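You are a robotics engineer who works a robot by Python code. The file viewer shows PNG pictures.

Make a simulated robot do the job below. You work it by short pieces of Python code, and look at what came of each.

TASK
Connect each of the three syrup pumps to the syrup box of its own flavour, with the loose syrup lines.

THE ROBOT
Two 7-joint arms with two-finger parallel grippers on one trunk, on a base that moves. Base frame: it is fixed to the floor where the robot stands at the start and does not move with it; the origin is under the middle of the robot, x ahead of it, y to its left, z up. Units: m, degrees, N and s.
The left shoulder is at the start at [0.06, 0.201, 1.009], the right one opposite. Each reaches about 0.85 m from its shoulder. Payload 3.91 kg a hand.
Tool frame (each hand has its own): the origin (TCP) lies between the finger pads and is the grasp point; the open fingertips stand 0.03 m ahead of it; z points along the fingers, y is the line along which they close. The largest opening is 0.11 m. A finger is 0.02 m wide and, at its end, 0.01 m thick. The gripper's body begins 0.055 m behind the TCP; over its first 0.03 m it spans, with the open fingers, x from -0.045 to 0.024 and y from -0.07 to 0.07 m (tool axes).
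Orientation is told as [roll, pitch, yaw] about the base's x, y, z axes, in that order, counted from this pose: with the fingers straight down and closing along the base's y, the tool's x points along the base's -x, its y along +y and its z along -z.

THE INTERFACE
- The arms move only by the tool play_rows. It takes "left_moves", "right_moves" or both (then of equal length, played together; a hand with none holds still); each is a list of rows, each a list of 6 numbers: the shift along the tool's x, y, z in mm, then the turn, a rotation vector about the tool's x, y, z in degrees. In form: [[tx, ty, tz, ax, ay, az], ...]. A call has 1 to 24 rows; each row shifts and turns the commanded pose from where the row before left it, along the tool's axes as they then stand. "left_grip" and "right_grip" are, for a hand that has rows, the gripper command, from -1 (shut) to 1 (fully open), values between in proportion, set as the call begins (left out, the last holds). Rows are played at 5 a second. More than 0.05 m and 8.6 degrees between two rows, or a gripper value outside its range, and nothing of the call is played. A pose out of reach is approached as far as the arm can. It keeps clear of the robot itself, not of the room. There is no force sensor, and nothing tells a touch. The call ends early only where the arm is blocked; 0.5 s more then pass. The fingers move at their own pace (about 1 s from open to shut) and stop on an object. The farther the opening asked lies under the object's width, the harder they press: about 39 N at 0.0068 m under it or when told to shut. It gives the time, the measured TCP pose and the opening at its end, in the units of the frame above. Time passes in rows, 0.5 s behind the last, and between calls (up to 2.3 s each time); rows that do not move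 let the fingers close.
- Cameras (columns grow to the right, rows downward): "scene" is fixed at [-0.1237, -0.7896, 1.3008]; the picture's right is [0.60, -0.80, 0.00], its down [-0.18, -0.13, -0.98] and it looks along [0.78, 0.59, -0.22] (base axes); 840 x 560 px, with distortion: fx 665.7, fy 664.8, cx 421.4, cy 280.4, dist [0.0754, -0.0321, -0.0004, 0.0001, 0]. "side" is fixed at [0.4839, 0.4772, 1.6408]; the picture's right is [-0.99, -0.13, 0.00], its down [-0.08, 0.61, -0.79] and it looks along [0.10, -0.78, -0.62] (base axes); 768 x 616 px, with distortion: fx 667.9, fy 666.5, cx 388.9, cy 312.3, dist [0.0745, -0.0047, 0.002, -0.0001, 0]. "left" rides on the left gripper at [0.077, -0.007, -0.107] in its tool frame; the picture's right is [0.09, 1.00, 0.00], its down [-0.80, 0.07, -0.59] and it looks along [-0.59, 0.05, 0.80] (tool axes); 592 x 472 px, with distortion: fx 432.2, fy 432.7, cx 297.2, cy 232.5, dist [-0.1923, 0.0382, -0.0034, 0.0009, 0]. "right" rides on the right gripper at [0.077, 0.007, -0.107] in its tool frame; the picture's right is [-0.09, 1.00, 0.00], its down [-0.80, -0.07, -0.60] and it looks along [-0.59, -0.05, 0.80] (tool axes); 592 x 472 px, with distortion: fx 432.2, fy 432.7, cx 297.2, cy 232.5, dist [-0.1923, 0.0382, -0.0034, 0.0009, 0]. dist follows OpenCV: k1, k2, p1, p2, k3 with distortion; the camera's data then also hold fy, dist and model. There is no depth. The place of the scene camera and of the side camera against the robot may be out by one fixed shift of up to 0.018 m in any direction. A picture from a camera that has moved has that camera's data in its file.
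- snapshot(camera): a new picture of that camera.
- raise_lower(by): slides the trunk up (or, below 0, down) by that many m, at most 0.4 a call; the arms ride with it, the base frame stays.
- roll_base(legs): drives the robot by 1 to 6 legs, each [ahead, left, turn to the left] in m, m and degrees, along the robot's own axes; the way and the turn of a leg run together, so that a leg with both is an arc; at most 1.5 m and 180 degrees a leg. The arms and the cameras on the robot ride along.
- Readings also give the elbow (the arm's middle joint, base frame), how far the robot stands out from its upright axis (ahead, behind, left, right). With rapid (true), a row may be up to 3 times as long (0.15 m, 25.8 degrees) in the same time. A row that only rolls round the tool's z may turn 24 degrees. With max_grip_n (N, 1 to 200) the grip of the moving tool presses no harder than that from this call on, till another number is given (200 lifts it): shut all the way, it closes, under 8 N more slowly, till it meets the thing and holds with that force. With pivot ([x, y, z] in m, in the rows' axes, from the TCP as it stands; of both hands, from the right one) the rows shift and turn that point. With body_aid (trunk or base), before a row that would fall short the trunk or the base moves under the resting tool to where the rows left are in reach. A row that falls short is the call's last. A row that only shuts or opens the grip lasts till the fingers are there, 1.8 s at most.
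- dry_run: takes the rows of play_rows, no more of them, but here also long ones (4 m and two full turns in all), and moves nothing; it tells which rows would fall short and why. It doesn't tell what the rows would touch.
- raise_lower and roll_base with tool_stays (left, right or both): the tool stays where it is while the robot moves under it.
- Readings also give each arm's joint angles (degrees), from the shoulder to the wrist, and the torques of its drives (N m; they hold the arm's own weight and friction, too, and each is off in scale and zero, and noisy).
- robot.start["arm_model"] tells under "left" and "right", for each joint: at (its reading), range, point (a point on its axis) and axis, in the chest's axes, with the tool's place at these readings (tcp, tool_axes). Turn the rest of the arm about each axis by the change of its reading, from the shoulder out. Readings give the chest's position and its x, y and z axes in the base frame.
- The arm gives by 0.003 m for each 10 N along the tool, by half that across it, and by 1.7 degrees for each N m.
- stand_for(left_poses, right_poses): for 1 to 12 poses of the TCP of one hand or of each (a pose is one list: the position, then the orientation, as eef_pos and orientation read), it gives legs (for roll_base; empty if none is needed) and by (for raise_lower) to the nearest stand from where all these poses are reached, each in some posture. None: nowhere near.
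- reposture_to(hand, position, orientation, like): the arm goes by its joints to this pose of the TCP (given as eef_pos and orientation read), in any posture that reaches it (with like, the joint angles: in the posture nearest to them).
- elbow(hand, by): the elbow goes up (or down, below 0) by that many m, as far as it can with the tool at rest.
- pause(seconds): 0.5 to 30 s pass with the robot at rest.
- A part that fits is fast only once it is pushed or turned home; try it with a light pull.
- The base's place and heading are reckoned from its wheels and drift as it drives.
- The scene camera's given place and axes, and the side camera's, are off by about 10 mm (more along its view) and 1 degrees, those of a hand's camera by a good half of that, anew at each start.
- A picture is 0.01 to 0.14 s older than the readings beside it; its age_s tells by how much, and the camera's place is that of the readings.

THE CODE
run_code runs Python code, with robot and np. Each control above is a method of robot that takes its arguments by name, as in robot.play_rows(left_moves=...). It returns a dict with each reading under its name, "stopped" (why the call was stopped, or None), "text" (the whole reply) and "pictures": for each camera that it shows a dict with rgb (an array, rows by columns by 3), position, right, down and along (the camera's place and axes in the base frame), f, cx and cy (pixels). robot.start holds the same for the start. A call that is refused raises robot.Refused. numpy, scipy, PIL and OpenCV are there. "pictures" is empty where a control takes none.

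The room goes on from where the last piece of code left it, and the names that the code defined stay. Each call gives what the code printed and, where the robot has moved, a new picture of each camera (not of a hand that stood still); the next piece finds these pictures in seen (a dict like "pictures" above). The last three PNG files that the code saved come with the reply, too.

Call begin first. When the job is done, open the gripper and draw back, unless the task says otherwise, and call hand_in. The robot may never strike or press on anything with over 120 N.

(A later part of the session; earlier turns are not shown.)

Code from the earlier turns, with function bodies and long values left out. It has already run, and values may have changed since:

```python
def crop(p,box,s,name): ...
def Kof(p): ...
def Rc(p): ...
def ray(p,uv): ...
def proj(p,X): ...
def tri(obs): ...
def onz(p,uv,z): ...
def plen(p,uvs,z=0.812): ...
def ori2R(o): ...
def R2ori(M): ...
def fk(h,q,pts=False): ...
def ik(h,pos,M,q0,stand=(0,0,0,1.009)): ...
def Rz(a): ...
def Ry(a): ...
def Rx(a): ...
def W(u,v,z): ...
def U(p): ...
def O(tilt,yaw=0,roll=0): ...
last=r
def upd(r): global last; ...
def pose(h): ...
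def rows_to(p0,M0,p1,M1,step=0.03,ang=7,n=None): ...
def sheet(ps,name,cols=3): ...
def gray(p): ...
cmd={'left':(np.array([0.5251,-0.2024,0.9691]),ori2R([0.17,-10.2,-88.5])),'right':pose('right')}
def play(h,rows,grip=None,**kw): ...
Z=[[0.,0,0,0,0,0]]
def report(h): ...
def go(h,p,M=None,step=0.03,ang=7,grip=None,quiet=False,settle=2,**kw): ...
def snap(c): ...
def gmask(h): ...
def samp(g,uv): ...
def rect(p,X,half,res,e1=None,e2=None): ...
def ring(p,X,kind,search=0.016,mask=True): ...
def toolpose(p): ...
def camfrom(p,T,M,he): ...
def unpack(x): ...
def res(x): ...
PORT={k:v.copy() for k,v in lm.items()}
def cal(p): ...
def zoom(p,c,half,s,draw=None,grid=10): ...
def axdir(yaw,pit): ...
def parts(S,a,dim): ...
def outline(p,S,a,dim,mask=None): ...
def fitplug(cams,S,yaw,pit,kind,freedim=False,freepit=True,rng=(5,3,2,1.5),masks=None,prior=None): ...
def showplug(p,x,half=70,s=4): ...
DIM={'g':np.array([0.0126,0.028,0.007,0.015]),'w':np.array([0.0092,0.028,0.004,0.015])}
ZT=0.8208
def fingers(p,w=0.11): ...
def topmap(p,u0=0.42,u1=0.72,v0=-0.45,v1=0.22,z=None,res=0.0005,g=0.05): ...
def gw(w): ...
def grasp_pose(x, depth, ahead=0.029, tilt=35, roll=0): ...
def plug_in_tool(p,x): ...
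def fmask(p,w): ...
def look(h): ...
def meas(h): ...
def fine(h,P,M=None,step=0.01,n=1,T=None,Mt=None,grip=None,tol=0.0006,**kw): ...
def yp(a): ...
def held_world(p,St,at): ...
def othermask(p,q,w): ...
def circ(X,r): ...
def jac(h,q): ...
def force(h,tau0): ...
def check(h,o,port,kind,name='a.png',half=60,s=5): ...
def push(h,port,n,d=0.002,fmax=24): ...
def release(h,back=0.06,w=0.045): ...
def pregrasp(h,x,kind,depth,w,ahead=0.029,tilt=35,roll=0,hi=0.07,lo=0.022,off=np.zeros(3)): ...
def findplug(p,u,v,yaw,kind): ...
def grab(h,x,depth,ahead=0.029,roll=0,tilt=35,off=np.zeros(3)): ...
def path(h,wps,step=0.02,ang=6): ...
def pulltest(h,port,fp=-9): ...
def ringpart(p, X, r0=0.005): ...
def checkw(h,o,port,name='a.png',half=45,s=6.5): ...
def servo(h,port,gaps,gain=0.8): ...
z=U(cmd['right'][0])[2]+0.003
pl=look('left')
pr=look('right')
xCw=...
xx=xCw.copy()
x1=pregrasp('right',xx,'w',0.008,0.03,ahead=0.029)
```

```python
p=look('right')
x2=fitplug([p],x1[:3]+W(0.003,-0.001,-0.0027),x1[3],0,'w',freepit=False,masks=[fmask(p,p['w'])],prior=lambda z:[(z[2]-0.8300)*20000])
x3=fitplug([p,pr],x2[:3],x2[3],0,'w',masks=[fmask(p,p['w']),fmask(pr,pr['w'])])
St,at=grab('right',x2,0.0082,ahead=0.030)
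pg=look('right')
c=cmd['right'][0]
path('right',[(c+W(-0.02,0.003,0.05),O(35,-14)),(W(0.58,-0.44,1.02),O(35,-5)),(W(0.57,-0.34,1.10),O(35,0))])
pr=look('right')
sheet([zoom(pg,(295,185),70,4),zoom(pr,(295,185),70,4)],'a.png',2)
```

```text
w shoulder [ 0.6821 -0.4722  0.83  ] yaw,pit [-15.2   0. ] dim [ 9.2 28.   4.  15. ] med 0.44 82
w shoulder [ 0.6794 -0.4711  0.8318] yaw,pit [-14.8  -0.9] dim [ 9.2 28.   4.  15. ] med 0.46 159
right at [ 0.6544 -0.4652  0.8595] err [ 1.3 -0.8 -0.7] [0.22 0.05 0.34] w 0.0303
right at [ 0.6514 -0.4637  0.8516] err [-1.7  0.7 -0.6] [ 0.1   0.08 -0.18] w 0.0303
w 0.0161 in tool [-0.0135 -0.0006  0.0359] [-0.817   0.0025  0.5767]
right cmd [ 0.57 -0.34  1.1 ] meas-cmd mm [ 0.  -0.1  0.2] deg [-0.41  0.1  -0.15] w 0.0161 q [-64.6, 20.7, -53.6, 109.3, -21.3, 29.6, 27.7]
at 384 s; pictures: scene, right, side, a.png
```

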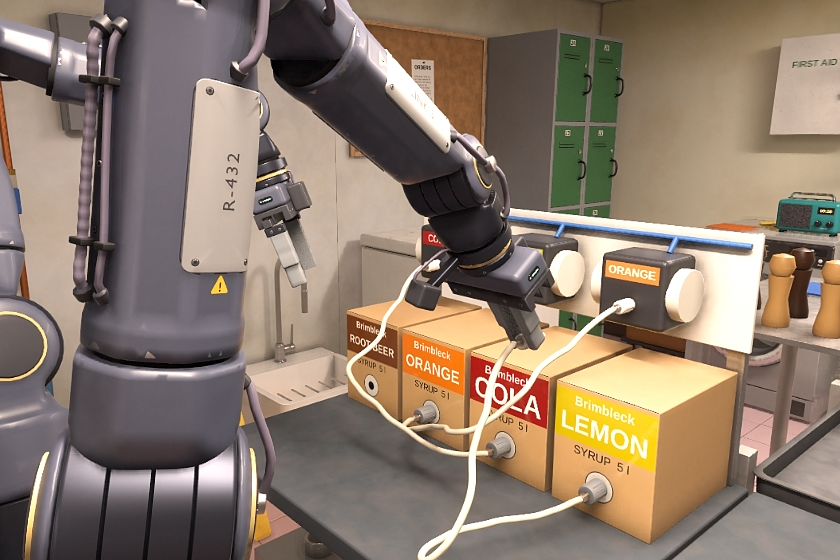

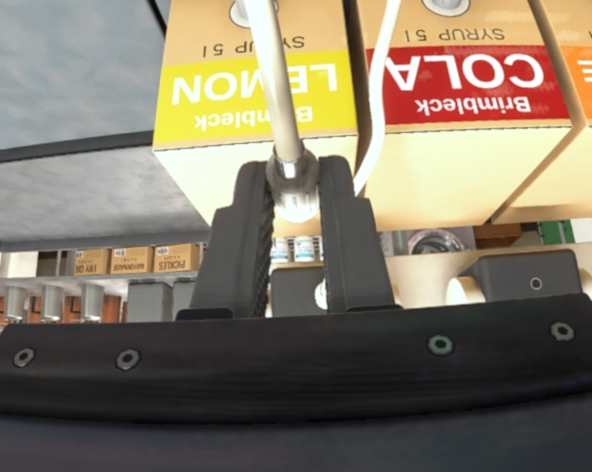

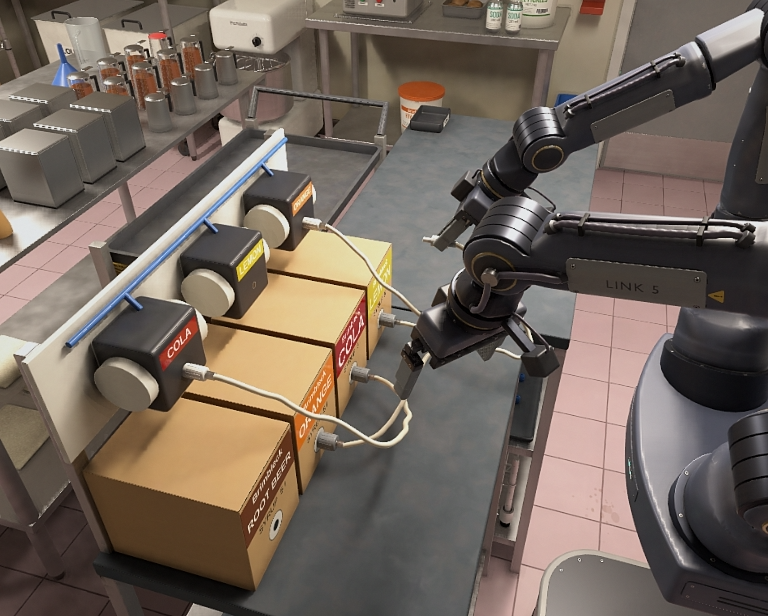

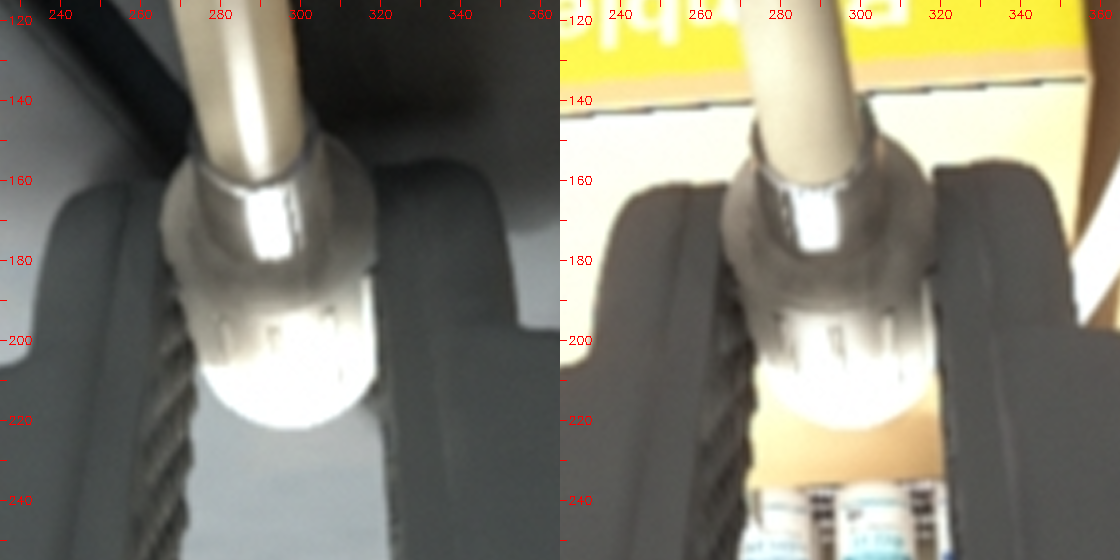

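```python
St=np.array([-0.0122,0.0001,0.0351]); at=np.array([-0.819,0,0.574])
go('left',W(0.56,0.12,1.17),O(25,-50))
M=O(35); tgt=PORT['p_lemon']+W(-0.03,0,0)-M@St
path('right',[(W(0.63,-0.20,1.11),M),(tgt+W(-0.05,0,0),M),(tgt+W(-0.008,0,0),M)])
fine('right',tgt,M)
go('left',W(0.69,0.03,1.16),O(35,-76))
go('left',W(0.712,0.005,1.135),O(35,-78))
x4,pr,pl=checkw('right','left','p_lemon')
```

```text
left cmd [0.56 0.12 1.17] meas-cmd mm [ 0.4  1.6 -0.8] deg [-0.12  0.14  0.16] w 0.1099 q [18.3, 12.6, 8.8, 78.7, 0.8, 73.5, -63.7]
right cmd [ 0.7523 -0.1411  1.1008] meas-cmd mm [ 2.6 -0.5 -3.1] deg [-0.33 -0.1  -0.19] w 0.0161 q [-43.3, 62.3, -33.8, 46.8, -5.2, 52.6, 29.0]
right at [ 0.7605 -0.1399  1.1   ] err [ 0.2  1.2 -0.8] [-0.05  0.31  0.02] w 0.0161
left cmd [0.69 0.03 1.16] meas-cmd mm [ 1.2  0.1 -0. ] deg [-0.29 -0.07 -0.06] w 0.1099 q [10.9, 42.4, 16.4, 42.6, 3.2, 88.2, -77.6]
left cmd [0.712 0.005 1.135] meas-cmd mm [3.4 0.8 1.4] deg [ 0.13 -0.14 -0.05] w 0.1099 q [8.3, 48.2, 16.2, 37.9, 2.0, 87.7, -78.1]
W shoulder [ 0.7901 -0.1398  1.079 ] yaw,pit [ 0.  -0.4] dim [ 9.2 28.   4.  15. ] med 0.26 83
tip-port [-15.3   1.2  -0.2] model tip-port [-14.3   1.   -0.8] in tool (array([-0.0117,  0.0003,  0.0339]), array([-0.818 , -0.    ,  0.5752]))
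ring seen (score,dv,dz): own [38.5  0.  -0.8] other [14.2 -0.2 -0.6]
at 394 s; pictures: scene, right, left, side, a.png
```

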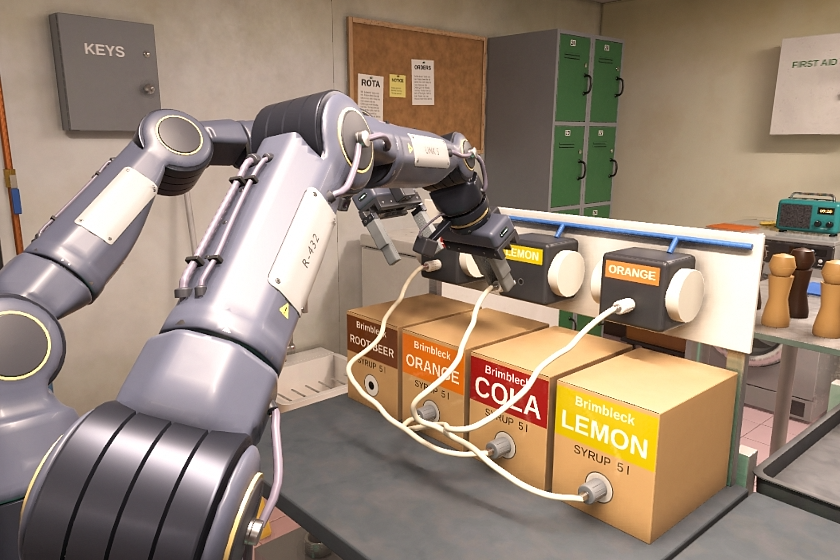

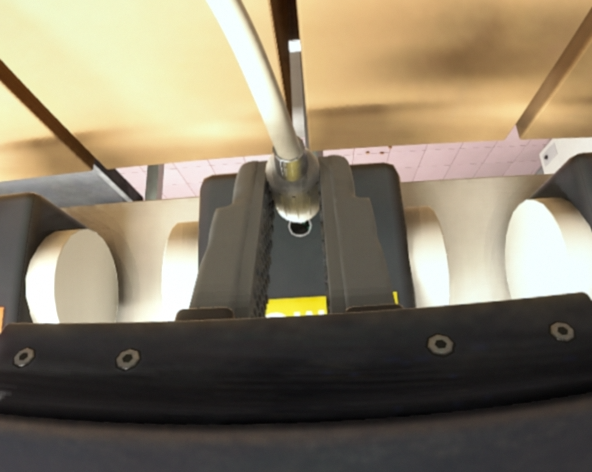

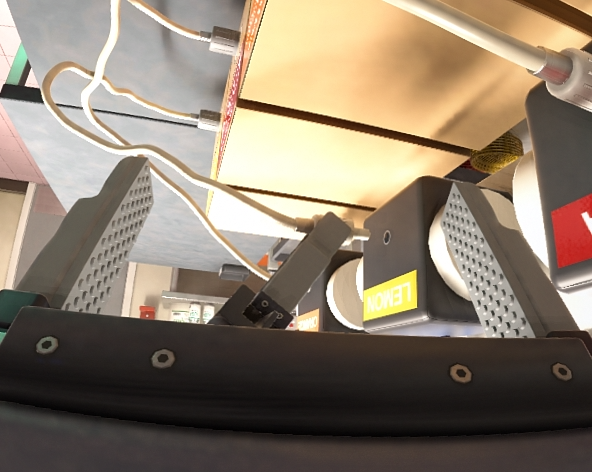

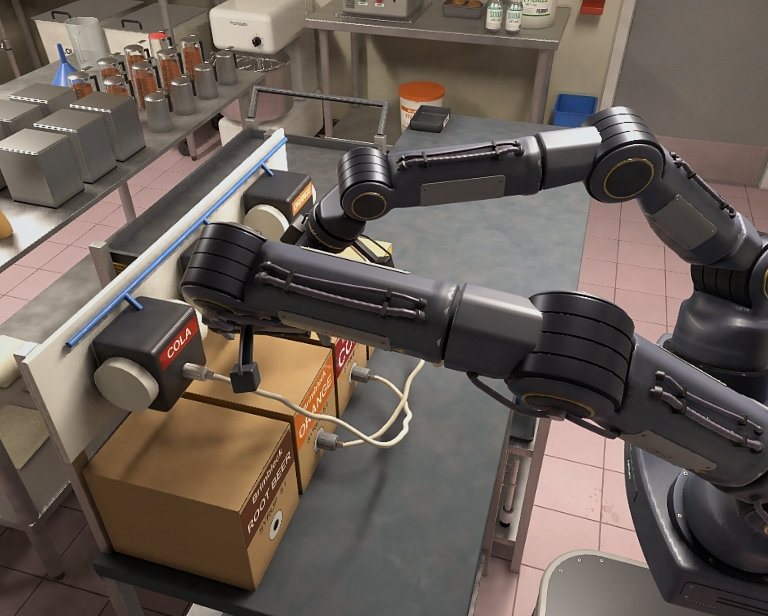

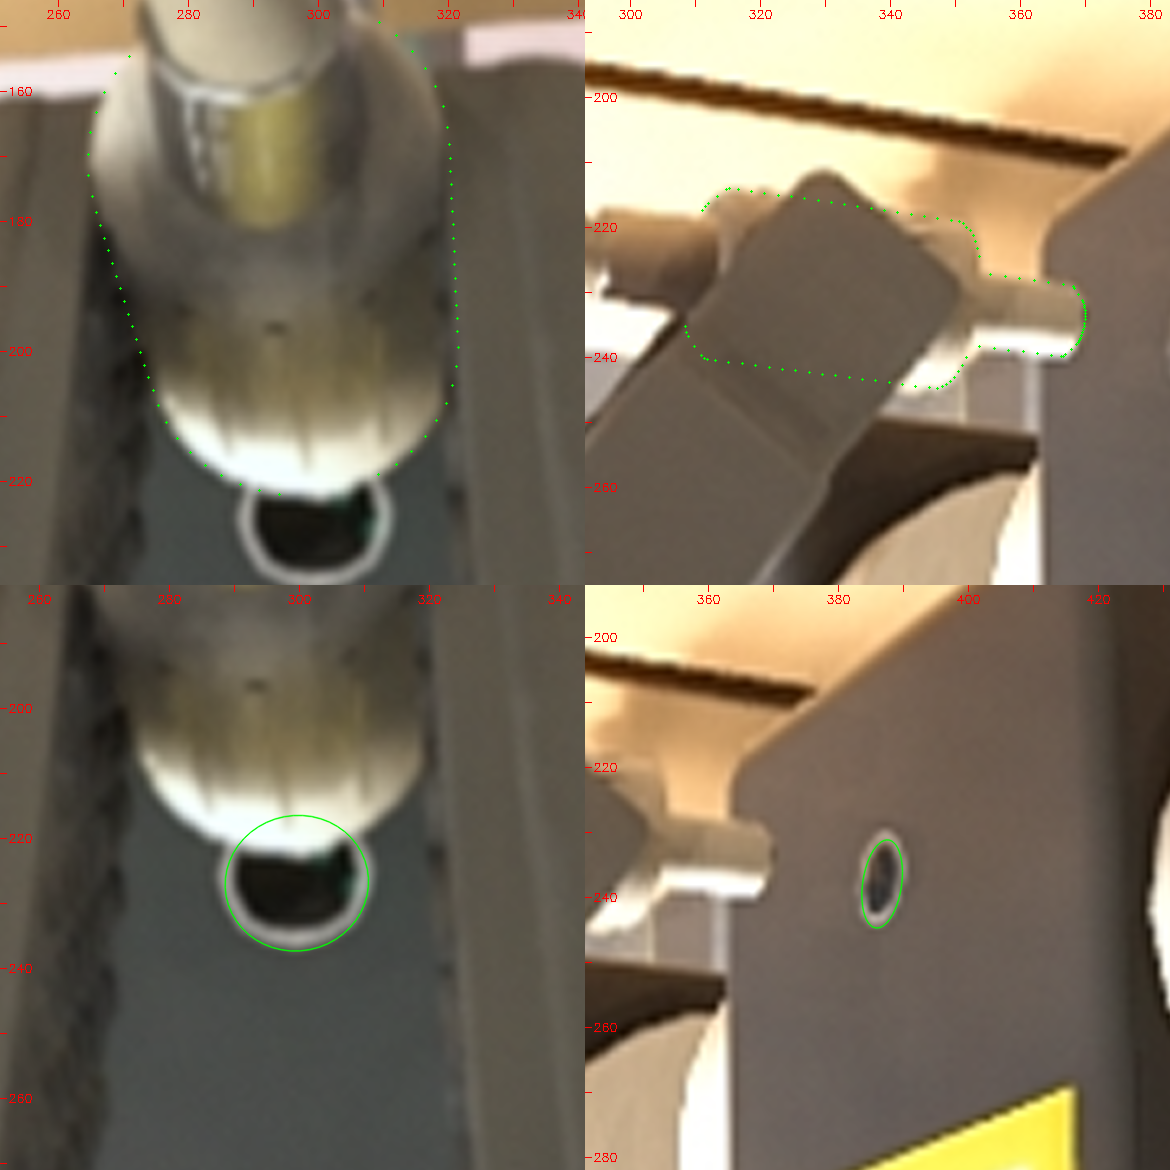

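```python
St=np.array([-0.0119,0.0001,0.0343])
print(robot.dry_run(right_moves=[list(map(float,np.r_[at*45,0,0,0]))])['text'])
servo('right','p_lemon',[0.009,0.0055,0.003,0.0012],gain=0.55)
tau0=np.array(last['right_joint torques'])
push('right','p_lemon',4,0.0015,fmax=9)
x4,pr,pl=checkw('right','left','p_lemon')
```

```text
every row is in reach
err [-14.8   0.9   0.2] ring [41.7  0.  -0.6]
err [-10.    0.3   1.8] ring [21.9 -0.4  0.4]
err [-5.7  0.4 -0.6] ring [27.6 -0.4 -0.2]
err [-3.6 -0.5  0.5] ring [12.5 -0.4  0.8]
cmd u 0.7740 shoulder-port [-14.5  -1.3  -0.8] F [ 0.4  0.1 -0.2]
cmd u 0.7755 shoulder-port [-14.1  -1.3  -0.3] F [-0.  -0.1  0.2]
cmd u 0.7770 shoulder-port [-13.1  -1.4   0.4] F [ 1.3 -0.6 -0.5]
cmd u 0.7785 shoulder-port [-12.7  -1.3   0.4] F [ 4.6  1.5 -0.6]
W shoulder [ 0.8079 -0.1412  1.0789] yaw,pit [-0.1 -1.4] dim [ 9.2 28.   4.  15. ] med 0.47 73
tip-port [ 2.5 -0.2 -0.5] model tip-port [ 2.5 -0.4 -0.1] in tool (array([-0.0118,  0.0003,  0.0344]), array([-0.8086, -0.0001,  0.5884]))
ring seen (score,dv,dz): own [ 2.6 -1.6 -1.6] other [ 6.6  1.6 -2. ]
at 403 s; pictures: scene, right, side, a.png
```

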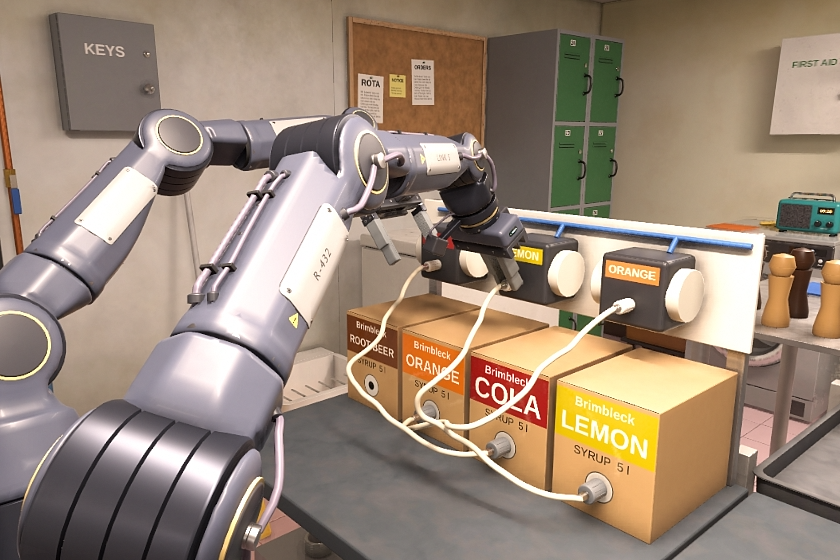

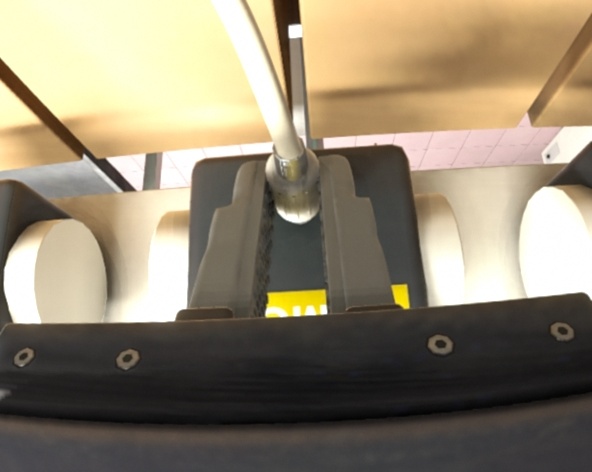

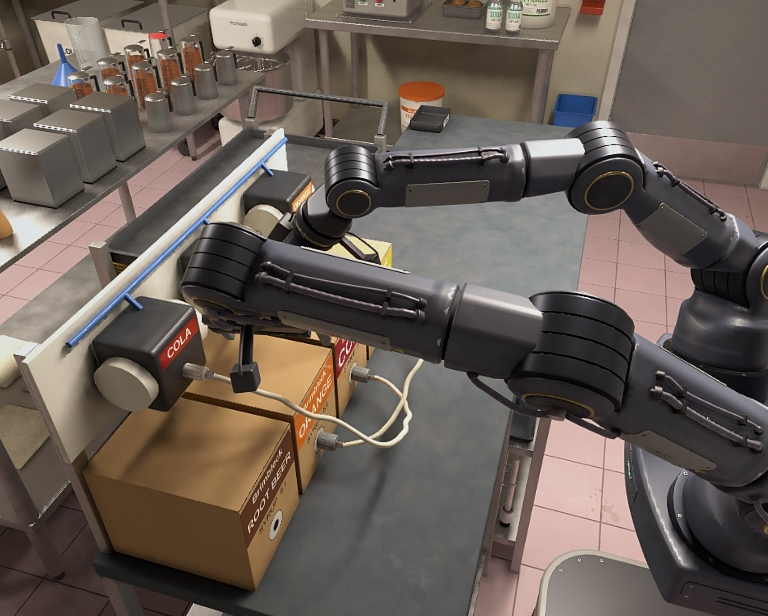

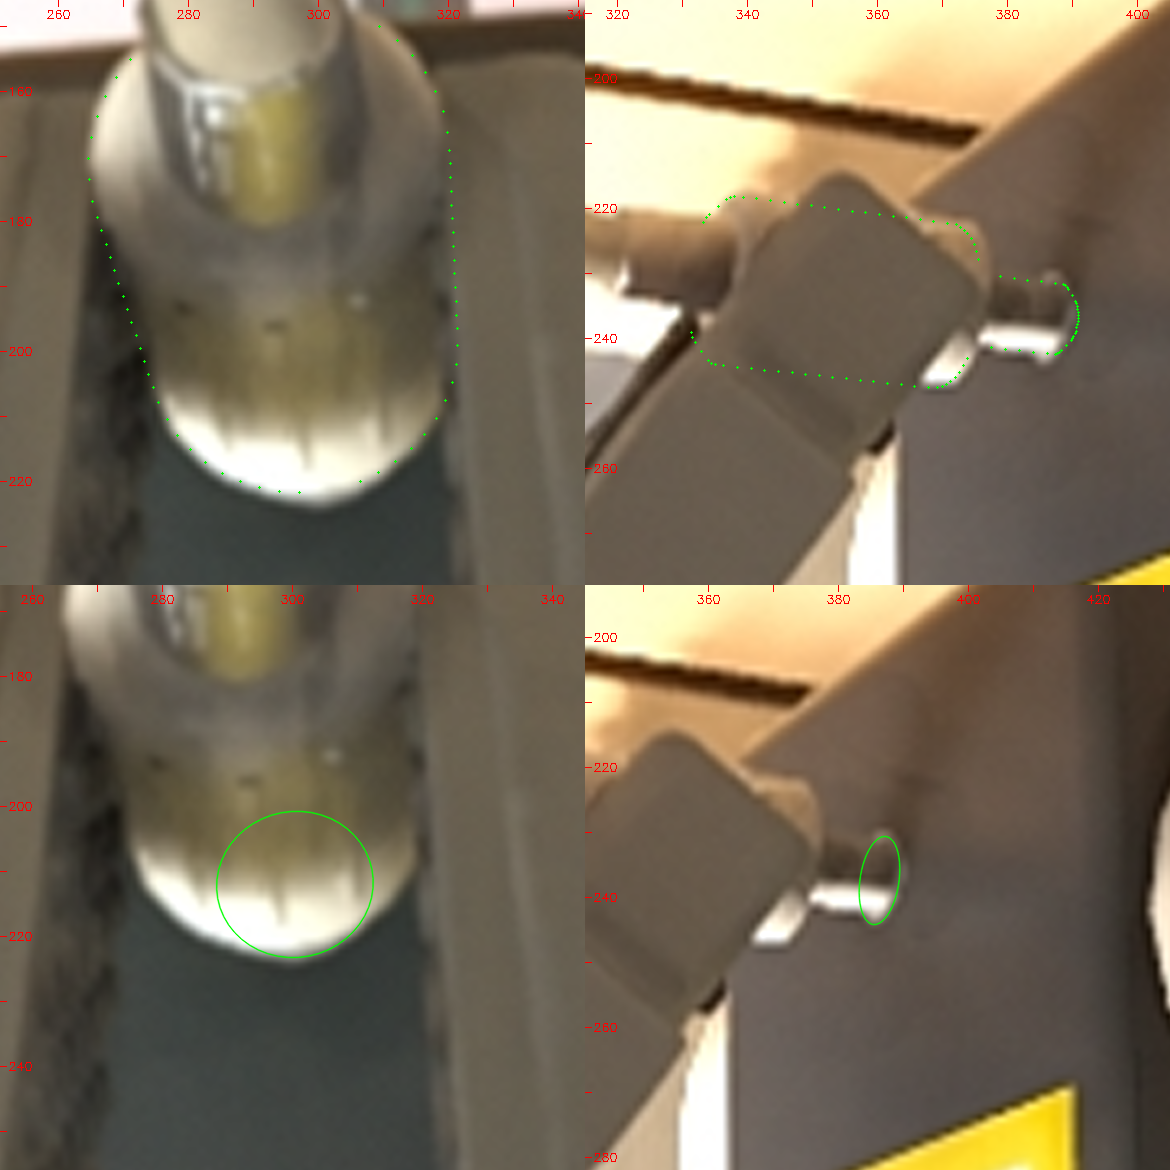

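```python
push('right','p_lemon',13,0.002,fmax=26)
x4,pr,pl=checkw('right','left','p_lemon')
```

```text
cmd u 0.7805 shoulder-port [-10.2  -0.   -1.2] F [9.2 3.2 0.4]
cmd u 0.7825 shoulder-port [-6.3 -0.6  0.7] F [3.5 1.5 0.9]
cmd u 0.7845 shoulder-port [-5.9  0.3 -1.2] F [8.9 3.  0.2]
cmd u 0.7865 shoulder-port [-7.   0.1  0.5] F [14.1  4.4  1.7]
cmd u 0.7885 shoulder-port [-4.7 -0.5  0.9] F [16.9  4.2  0.8]
cmd u 0.7905 shoulder-port [-1.8 -0.3 -0.6] F [10.1  2.7  0.3]
cmd u 0.7925 shoulder-port [-1.2  1.3  1. ] F [15.5  3.6  1.1]
cmd u 0.7945 shoulder-port [-1.1  1.1  1. ] F [19.5  3.5  0.4]
cmd u 0.7965 shoulder-port [-1.   1.1  1.1] F [28.7  5.6  1.7]
W shoulder [ 0.8216 -0.1404  1.0793] yaw,pit [-0.2 -2.1] dim [ 9.2 28.   4.  15. ] med 0.3 50
tip-port [16.1  0.6 -0.3] model tip-port [14.7  0.4  0.2] in tool (array([-0.0129,  0.0003,  0.0354]), array([-0.8156,  0.0001,  0.5786]))
ring seen (score,dv,dz): own [ 5.1 -2.   2. ] other [ 0.6  2.  -2. ]
at 410 s; pictures: scene, right, side, a.png
```

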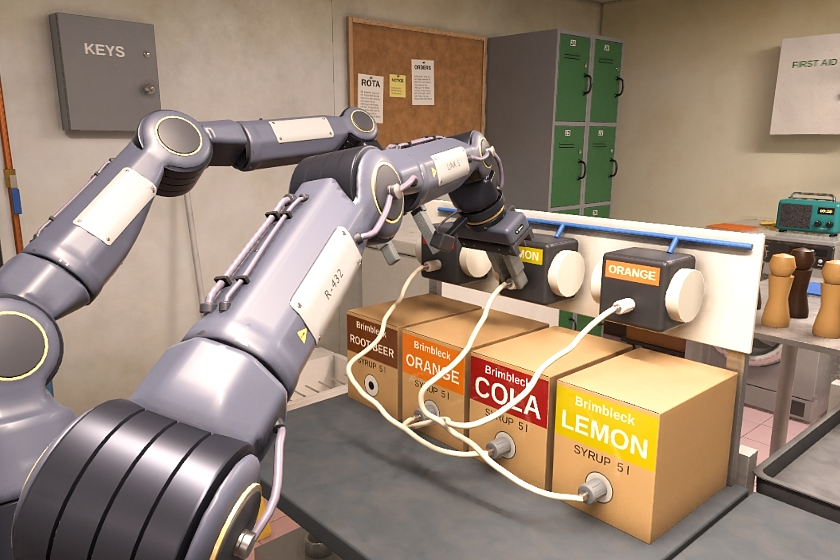

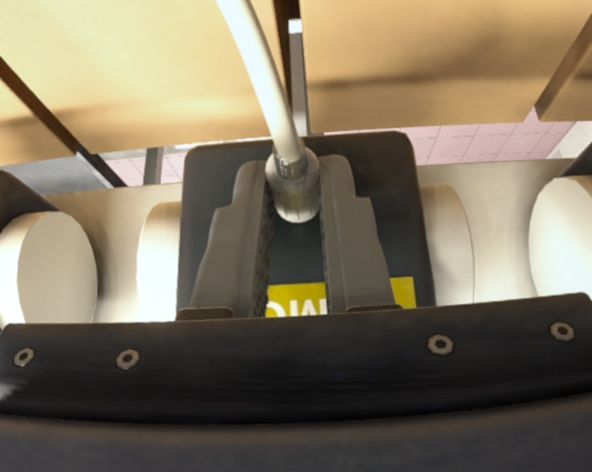

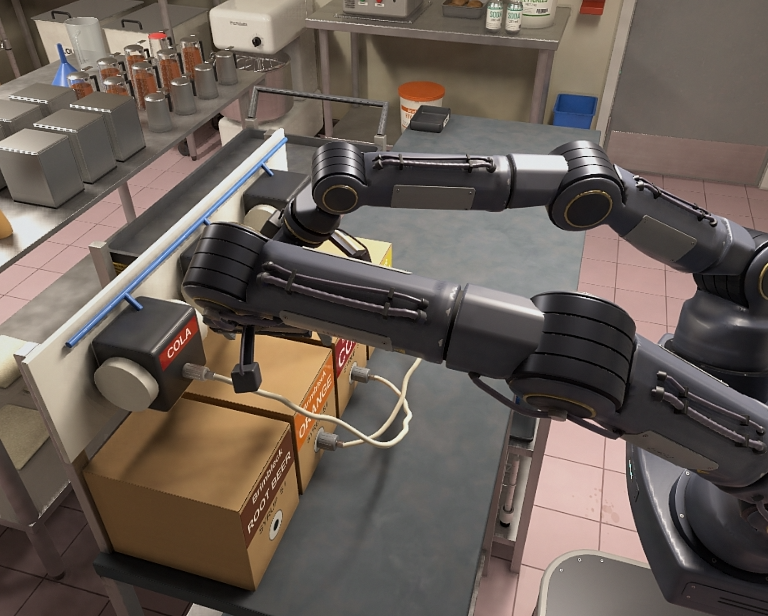

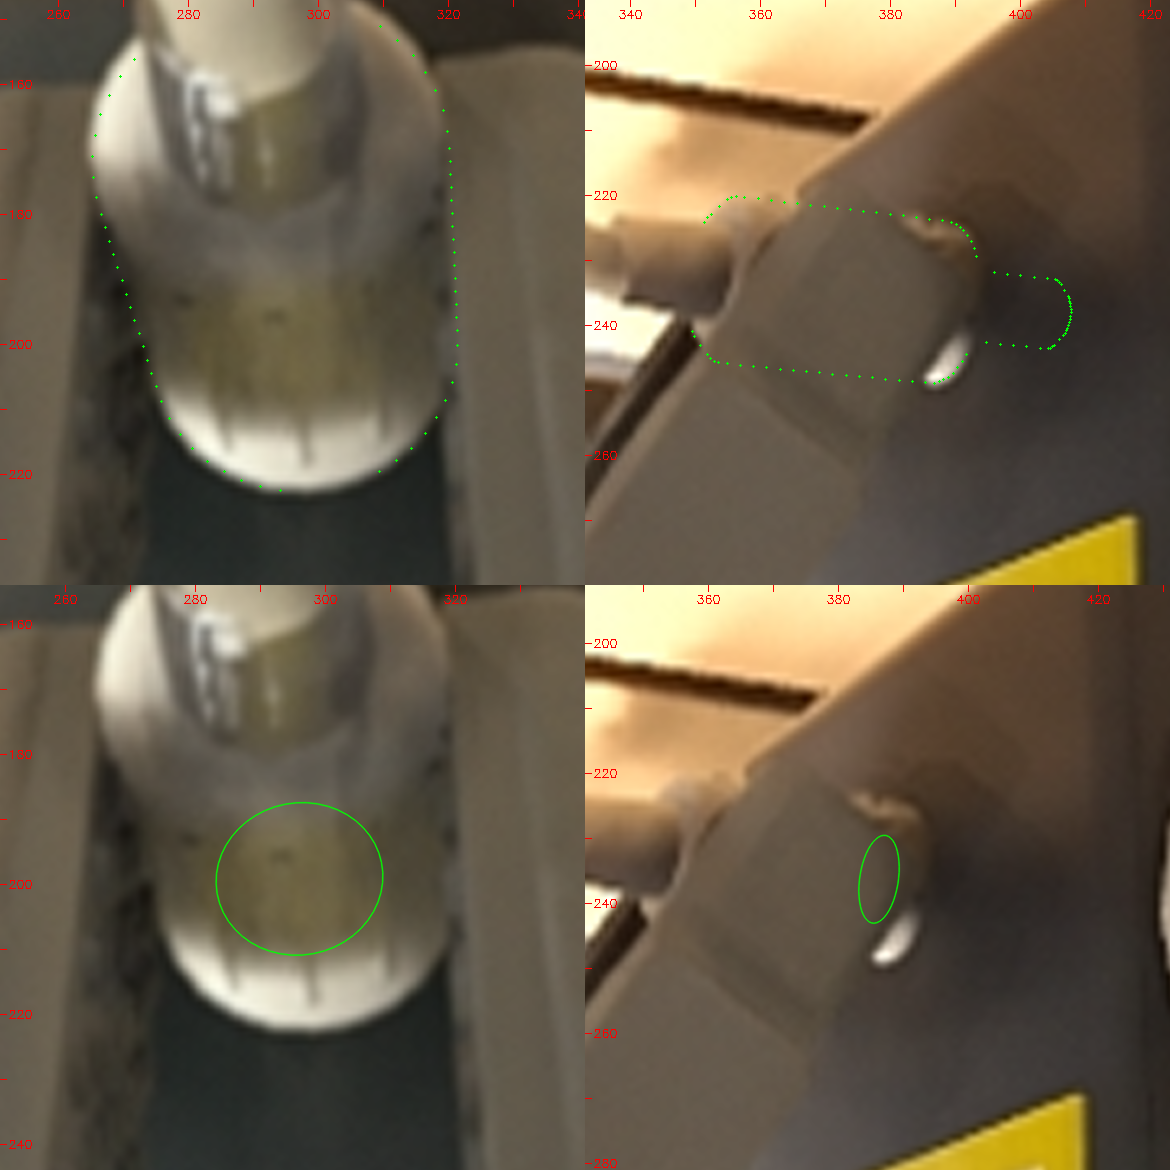

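```python
pulltest('right','p_lemon',-6)
push('right','p_lemon',1,0.003)
release('right',w=0.04)
f1=look('left')
go('right',W(0.56,-0.36,1.17),O(25,0),grip=1)
go('left',W(0.66,0.10,1.17),O(30,-60)); f2=look('left')
go('left',W(0.50,0.08,1.08),O(20,-45)); f3=look('left')
go('right',W(0.62,-0.44,1.16),O(30,55)); f4=look('right')
go('right',W(0.50,-0.48,1.02),O(20,45)); f5=look('right')
sheet([f1,f2,f3,f4,f5],'a.png',3)
```

```text
cmd u 0.7945 shoulder-port [-1.1  1.2  1. ] F [22.5  3.8  1.7]
cmd u 0.7925 shoulder-port [-1.   1.2  1. ] F [16.8  2.4  1.1]
cmd u 0.7905 shoulder-port [-1.1  1.1  1. ] F [8.8 1.3 0.6]
cmd u 0.7885 shoulder-port [-1.2  1.1  1. ] F [2.2 1.  1.2]
cmd u 0.7865 shoulder-port [-1.2  1.1  1. ] F [-2.2  0.7  2.7]
cmd u 0.7845 shoulder-port [ 0.5 -0.5  1.4] F [-11.3  -1.9   2.4]
cmd u 0.7875 shoulder-port [ 0.2 -0.5  1.4] F [-2.4  0.2  1.7]
right cmd [ 0.7531 -0.1407  1.1523] meas-cmd mm [ 2.   1.5 -2.1] deg [-0.46  0.31 -0.12] w 0.0403 q [-42.4, 61.3, -32.7, 37.8, -5.3, 62.1, 27.3]
right cmd [ 0.56 -0.36  1.17] meas-cmd mm [ 1.9 -0.9 -1. ] deg [-0.27 -0.1  -0.29] w 0.1097 q [-57.2, 14.2, -43.7, 94.9, -19.0, 56.0, 20.8]
left cmd [0.66 0.1  1.17] meas-cmd mm [1.5 2.2 2.8] deg [-0.13 -0.17  0.09] w 0.1099 q [15.4, 31.9, 11.9, 52.8, 1.9, 82.2, -69.5]
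left cmd [0.5  0.08 1.08] meas-cmd mm [-0.6  1.1 -2.4] deg [-0.15 -0.28  0.07] w 0.1099 q [15.5, 6.0, 6.9, 105.2, -4.5, 54.1, -54.8]
right cmd [ 0.62 -0.44  1.16] meas-cmd mm [1.2 0.4 0.6] deg [-0.13 -0.01 -0.21] w 0.1097 q [-14.7, 21.7, -27.1, 75.4, 18.2, 69.3, -70.5]
right cmd [ 0.5  -0.48  1.02] meas-cmd mm [ 2.8 -0.3 -1. ] deg [-0.34 -0.2  -0.1 ] w 0.1097 q [-17.6, 11.9, -35.5, 111.6, 7.6, 43.3, -67.9]
at 428 s; pictures: scene, right, left, side, a.png
```

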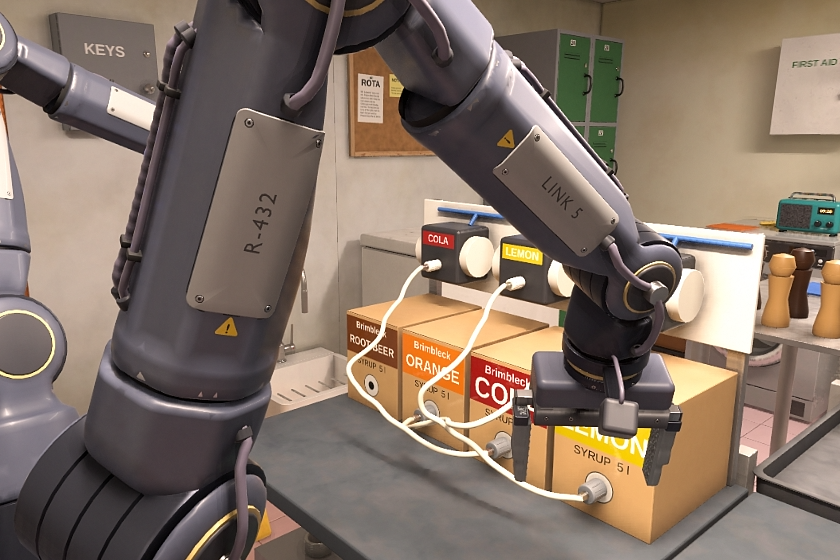

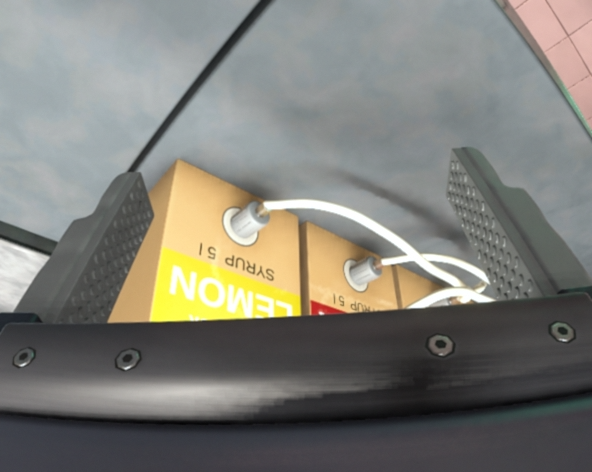

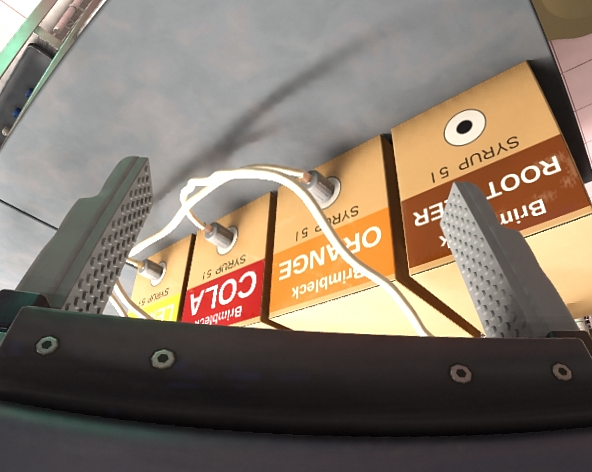

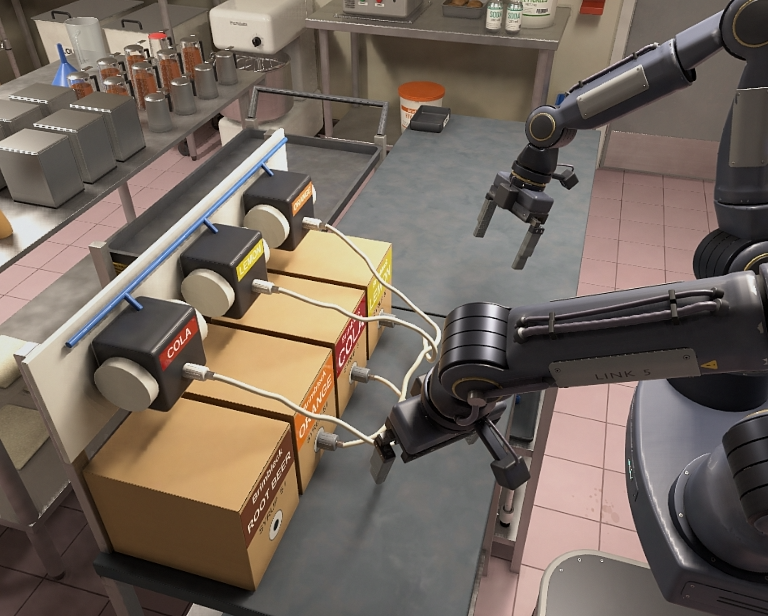

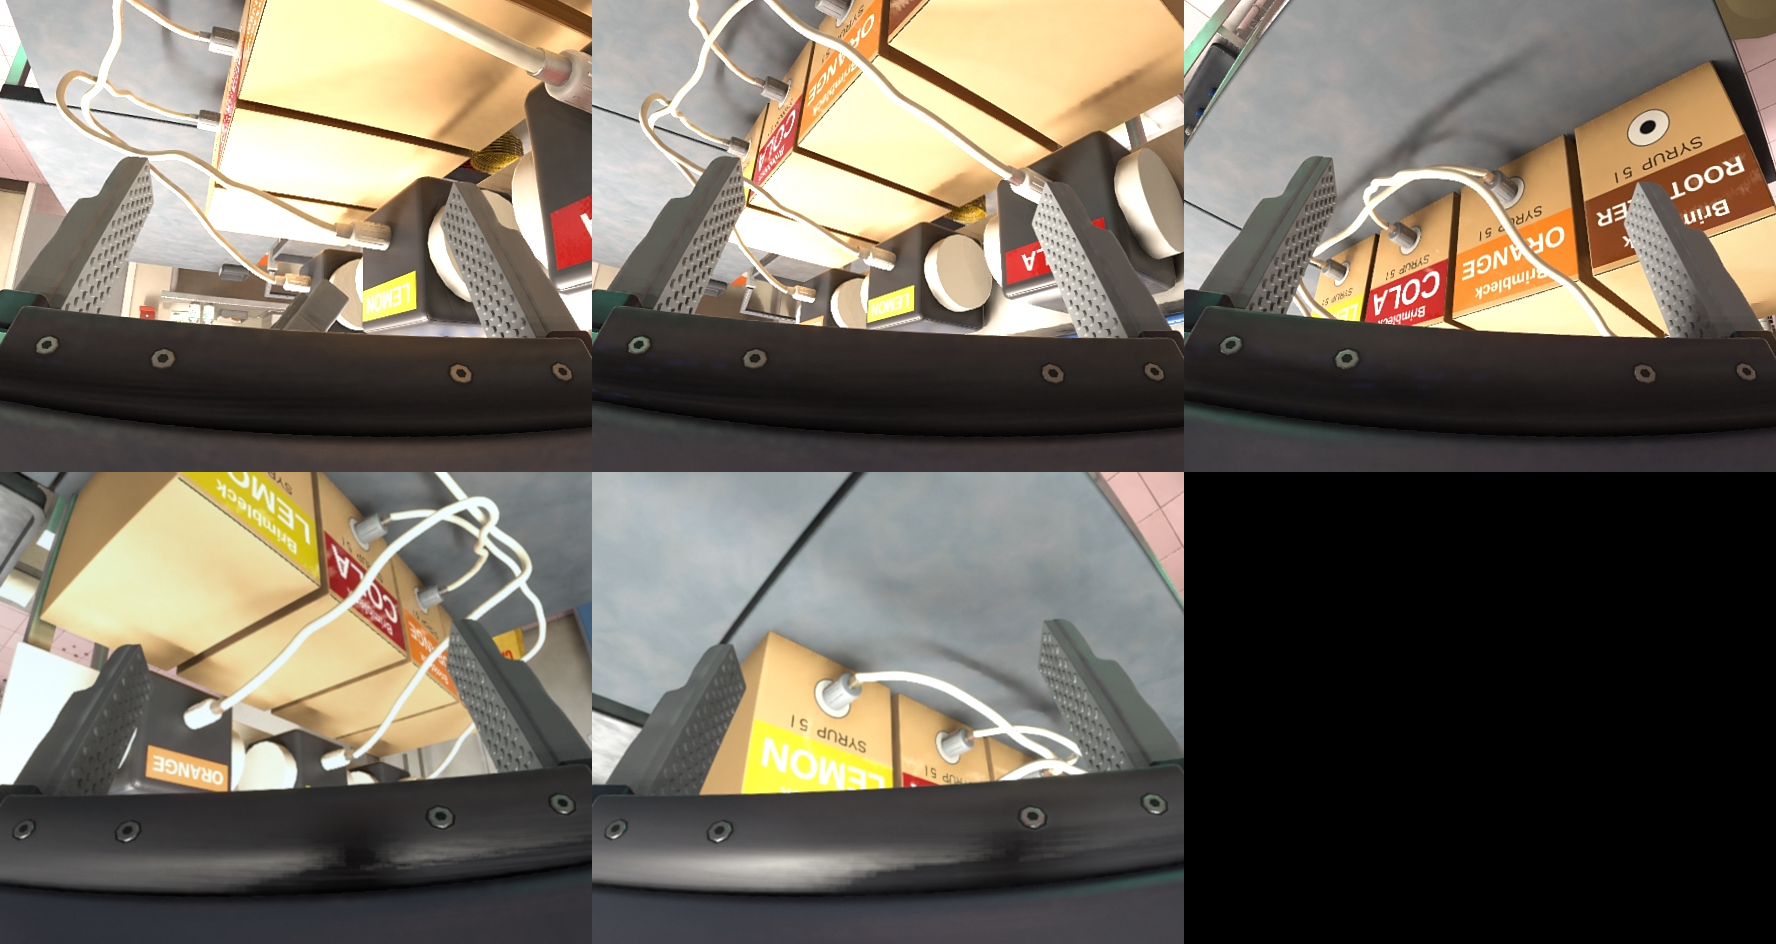

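```python
def seated(k): return np.r_[PORT[k],0,0,DIM['g' if k[0]=='b' else 'w']]
sheet([showplug(p,seated(k),35,7) for p,k in [(f2,'p_cola'),(f1,'p_lemon'),(f4,'p_orange'),(f3,'b_orange'),(f1,'b_cola'),(f5,'b_lemon')]],'a.png',3)
go('right',W(0.40,-0.42,1.25),O(10,0))
go('left',W(0.40,-0.08,1.27),O(10,0))
upd(robot.pause(seconds=4))
s=robot.snapshot(camera='scene')['pictures']['scene']; d=robot.snapshot(camera='side')['pictures']['side']
crop(s,(320,190,780,560),2.6,'b.png'); crop(d,(60,150,480,520),2.8,'c.png')
print(last['left_grip_width'],last['right_grip_width'])
```

```text
right cmd [ 0.4  -0.42  1.25] meas-cmd mm [ 4.1  3.9 -0.2] deg [-0.3   0.2  -0.21] w 0.1097 q [-38.1, -9.0, -10.2, 94.9, -24.5, 94.3, 25.6]
left cmd [ 0.4  -0.08  1.27] meas-cmd mm [ 0.  -3.  -1.2] deg [-0.3  -0.2   0.09] w 0.1099 q [-9.2, 1.0, 33.7, 89.2, -22.0, 95.5, 39.4]
0.1099 0.1097
at 438 s; pictures: scene, right, left, side, a.png, b.png, c.png
```

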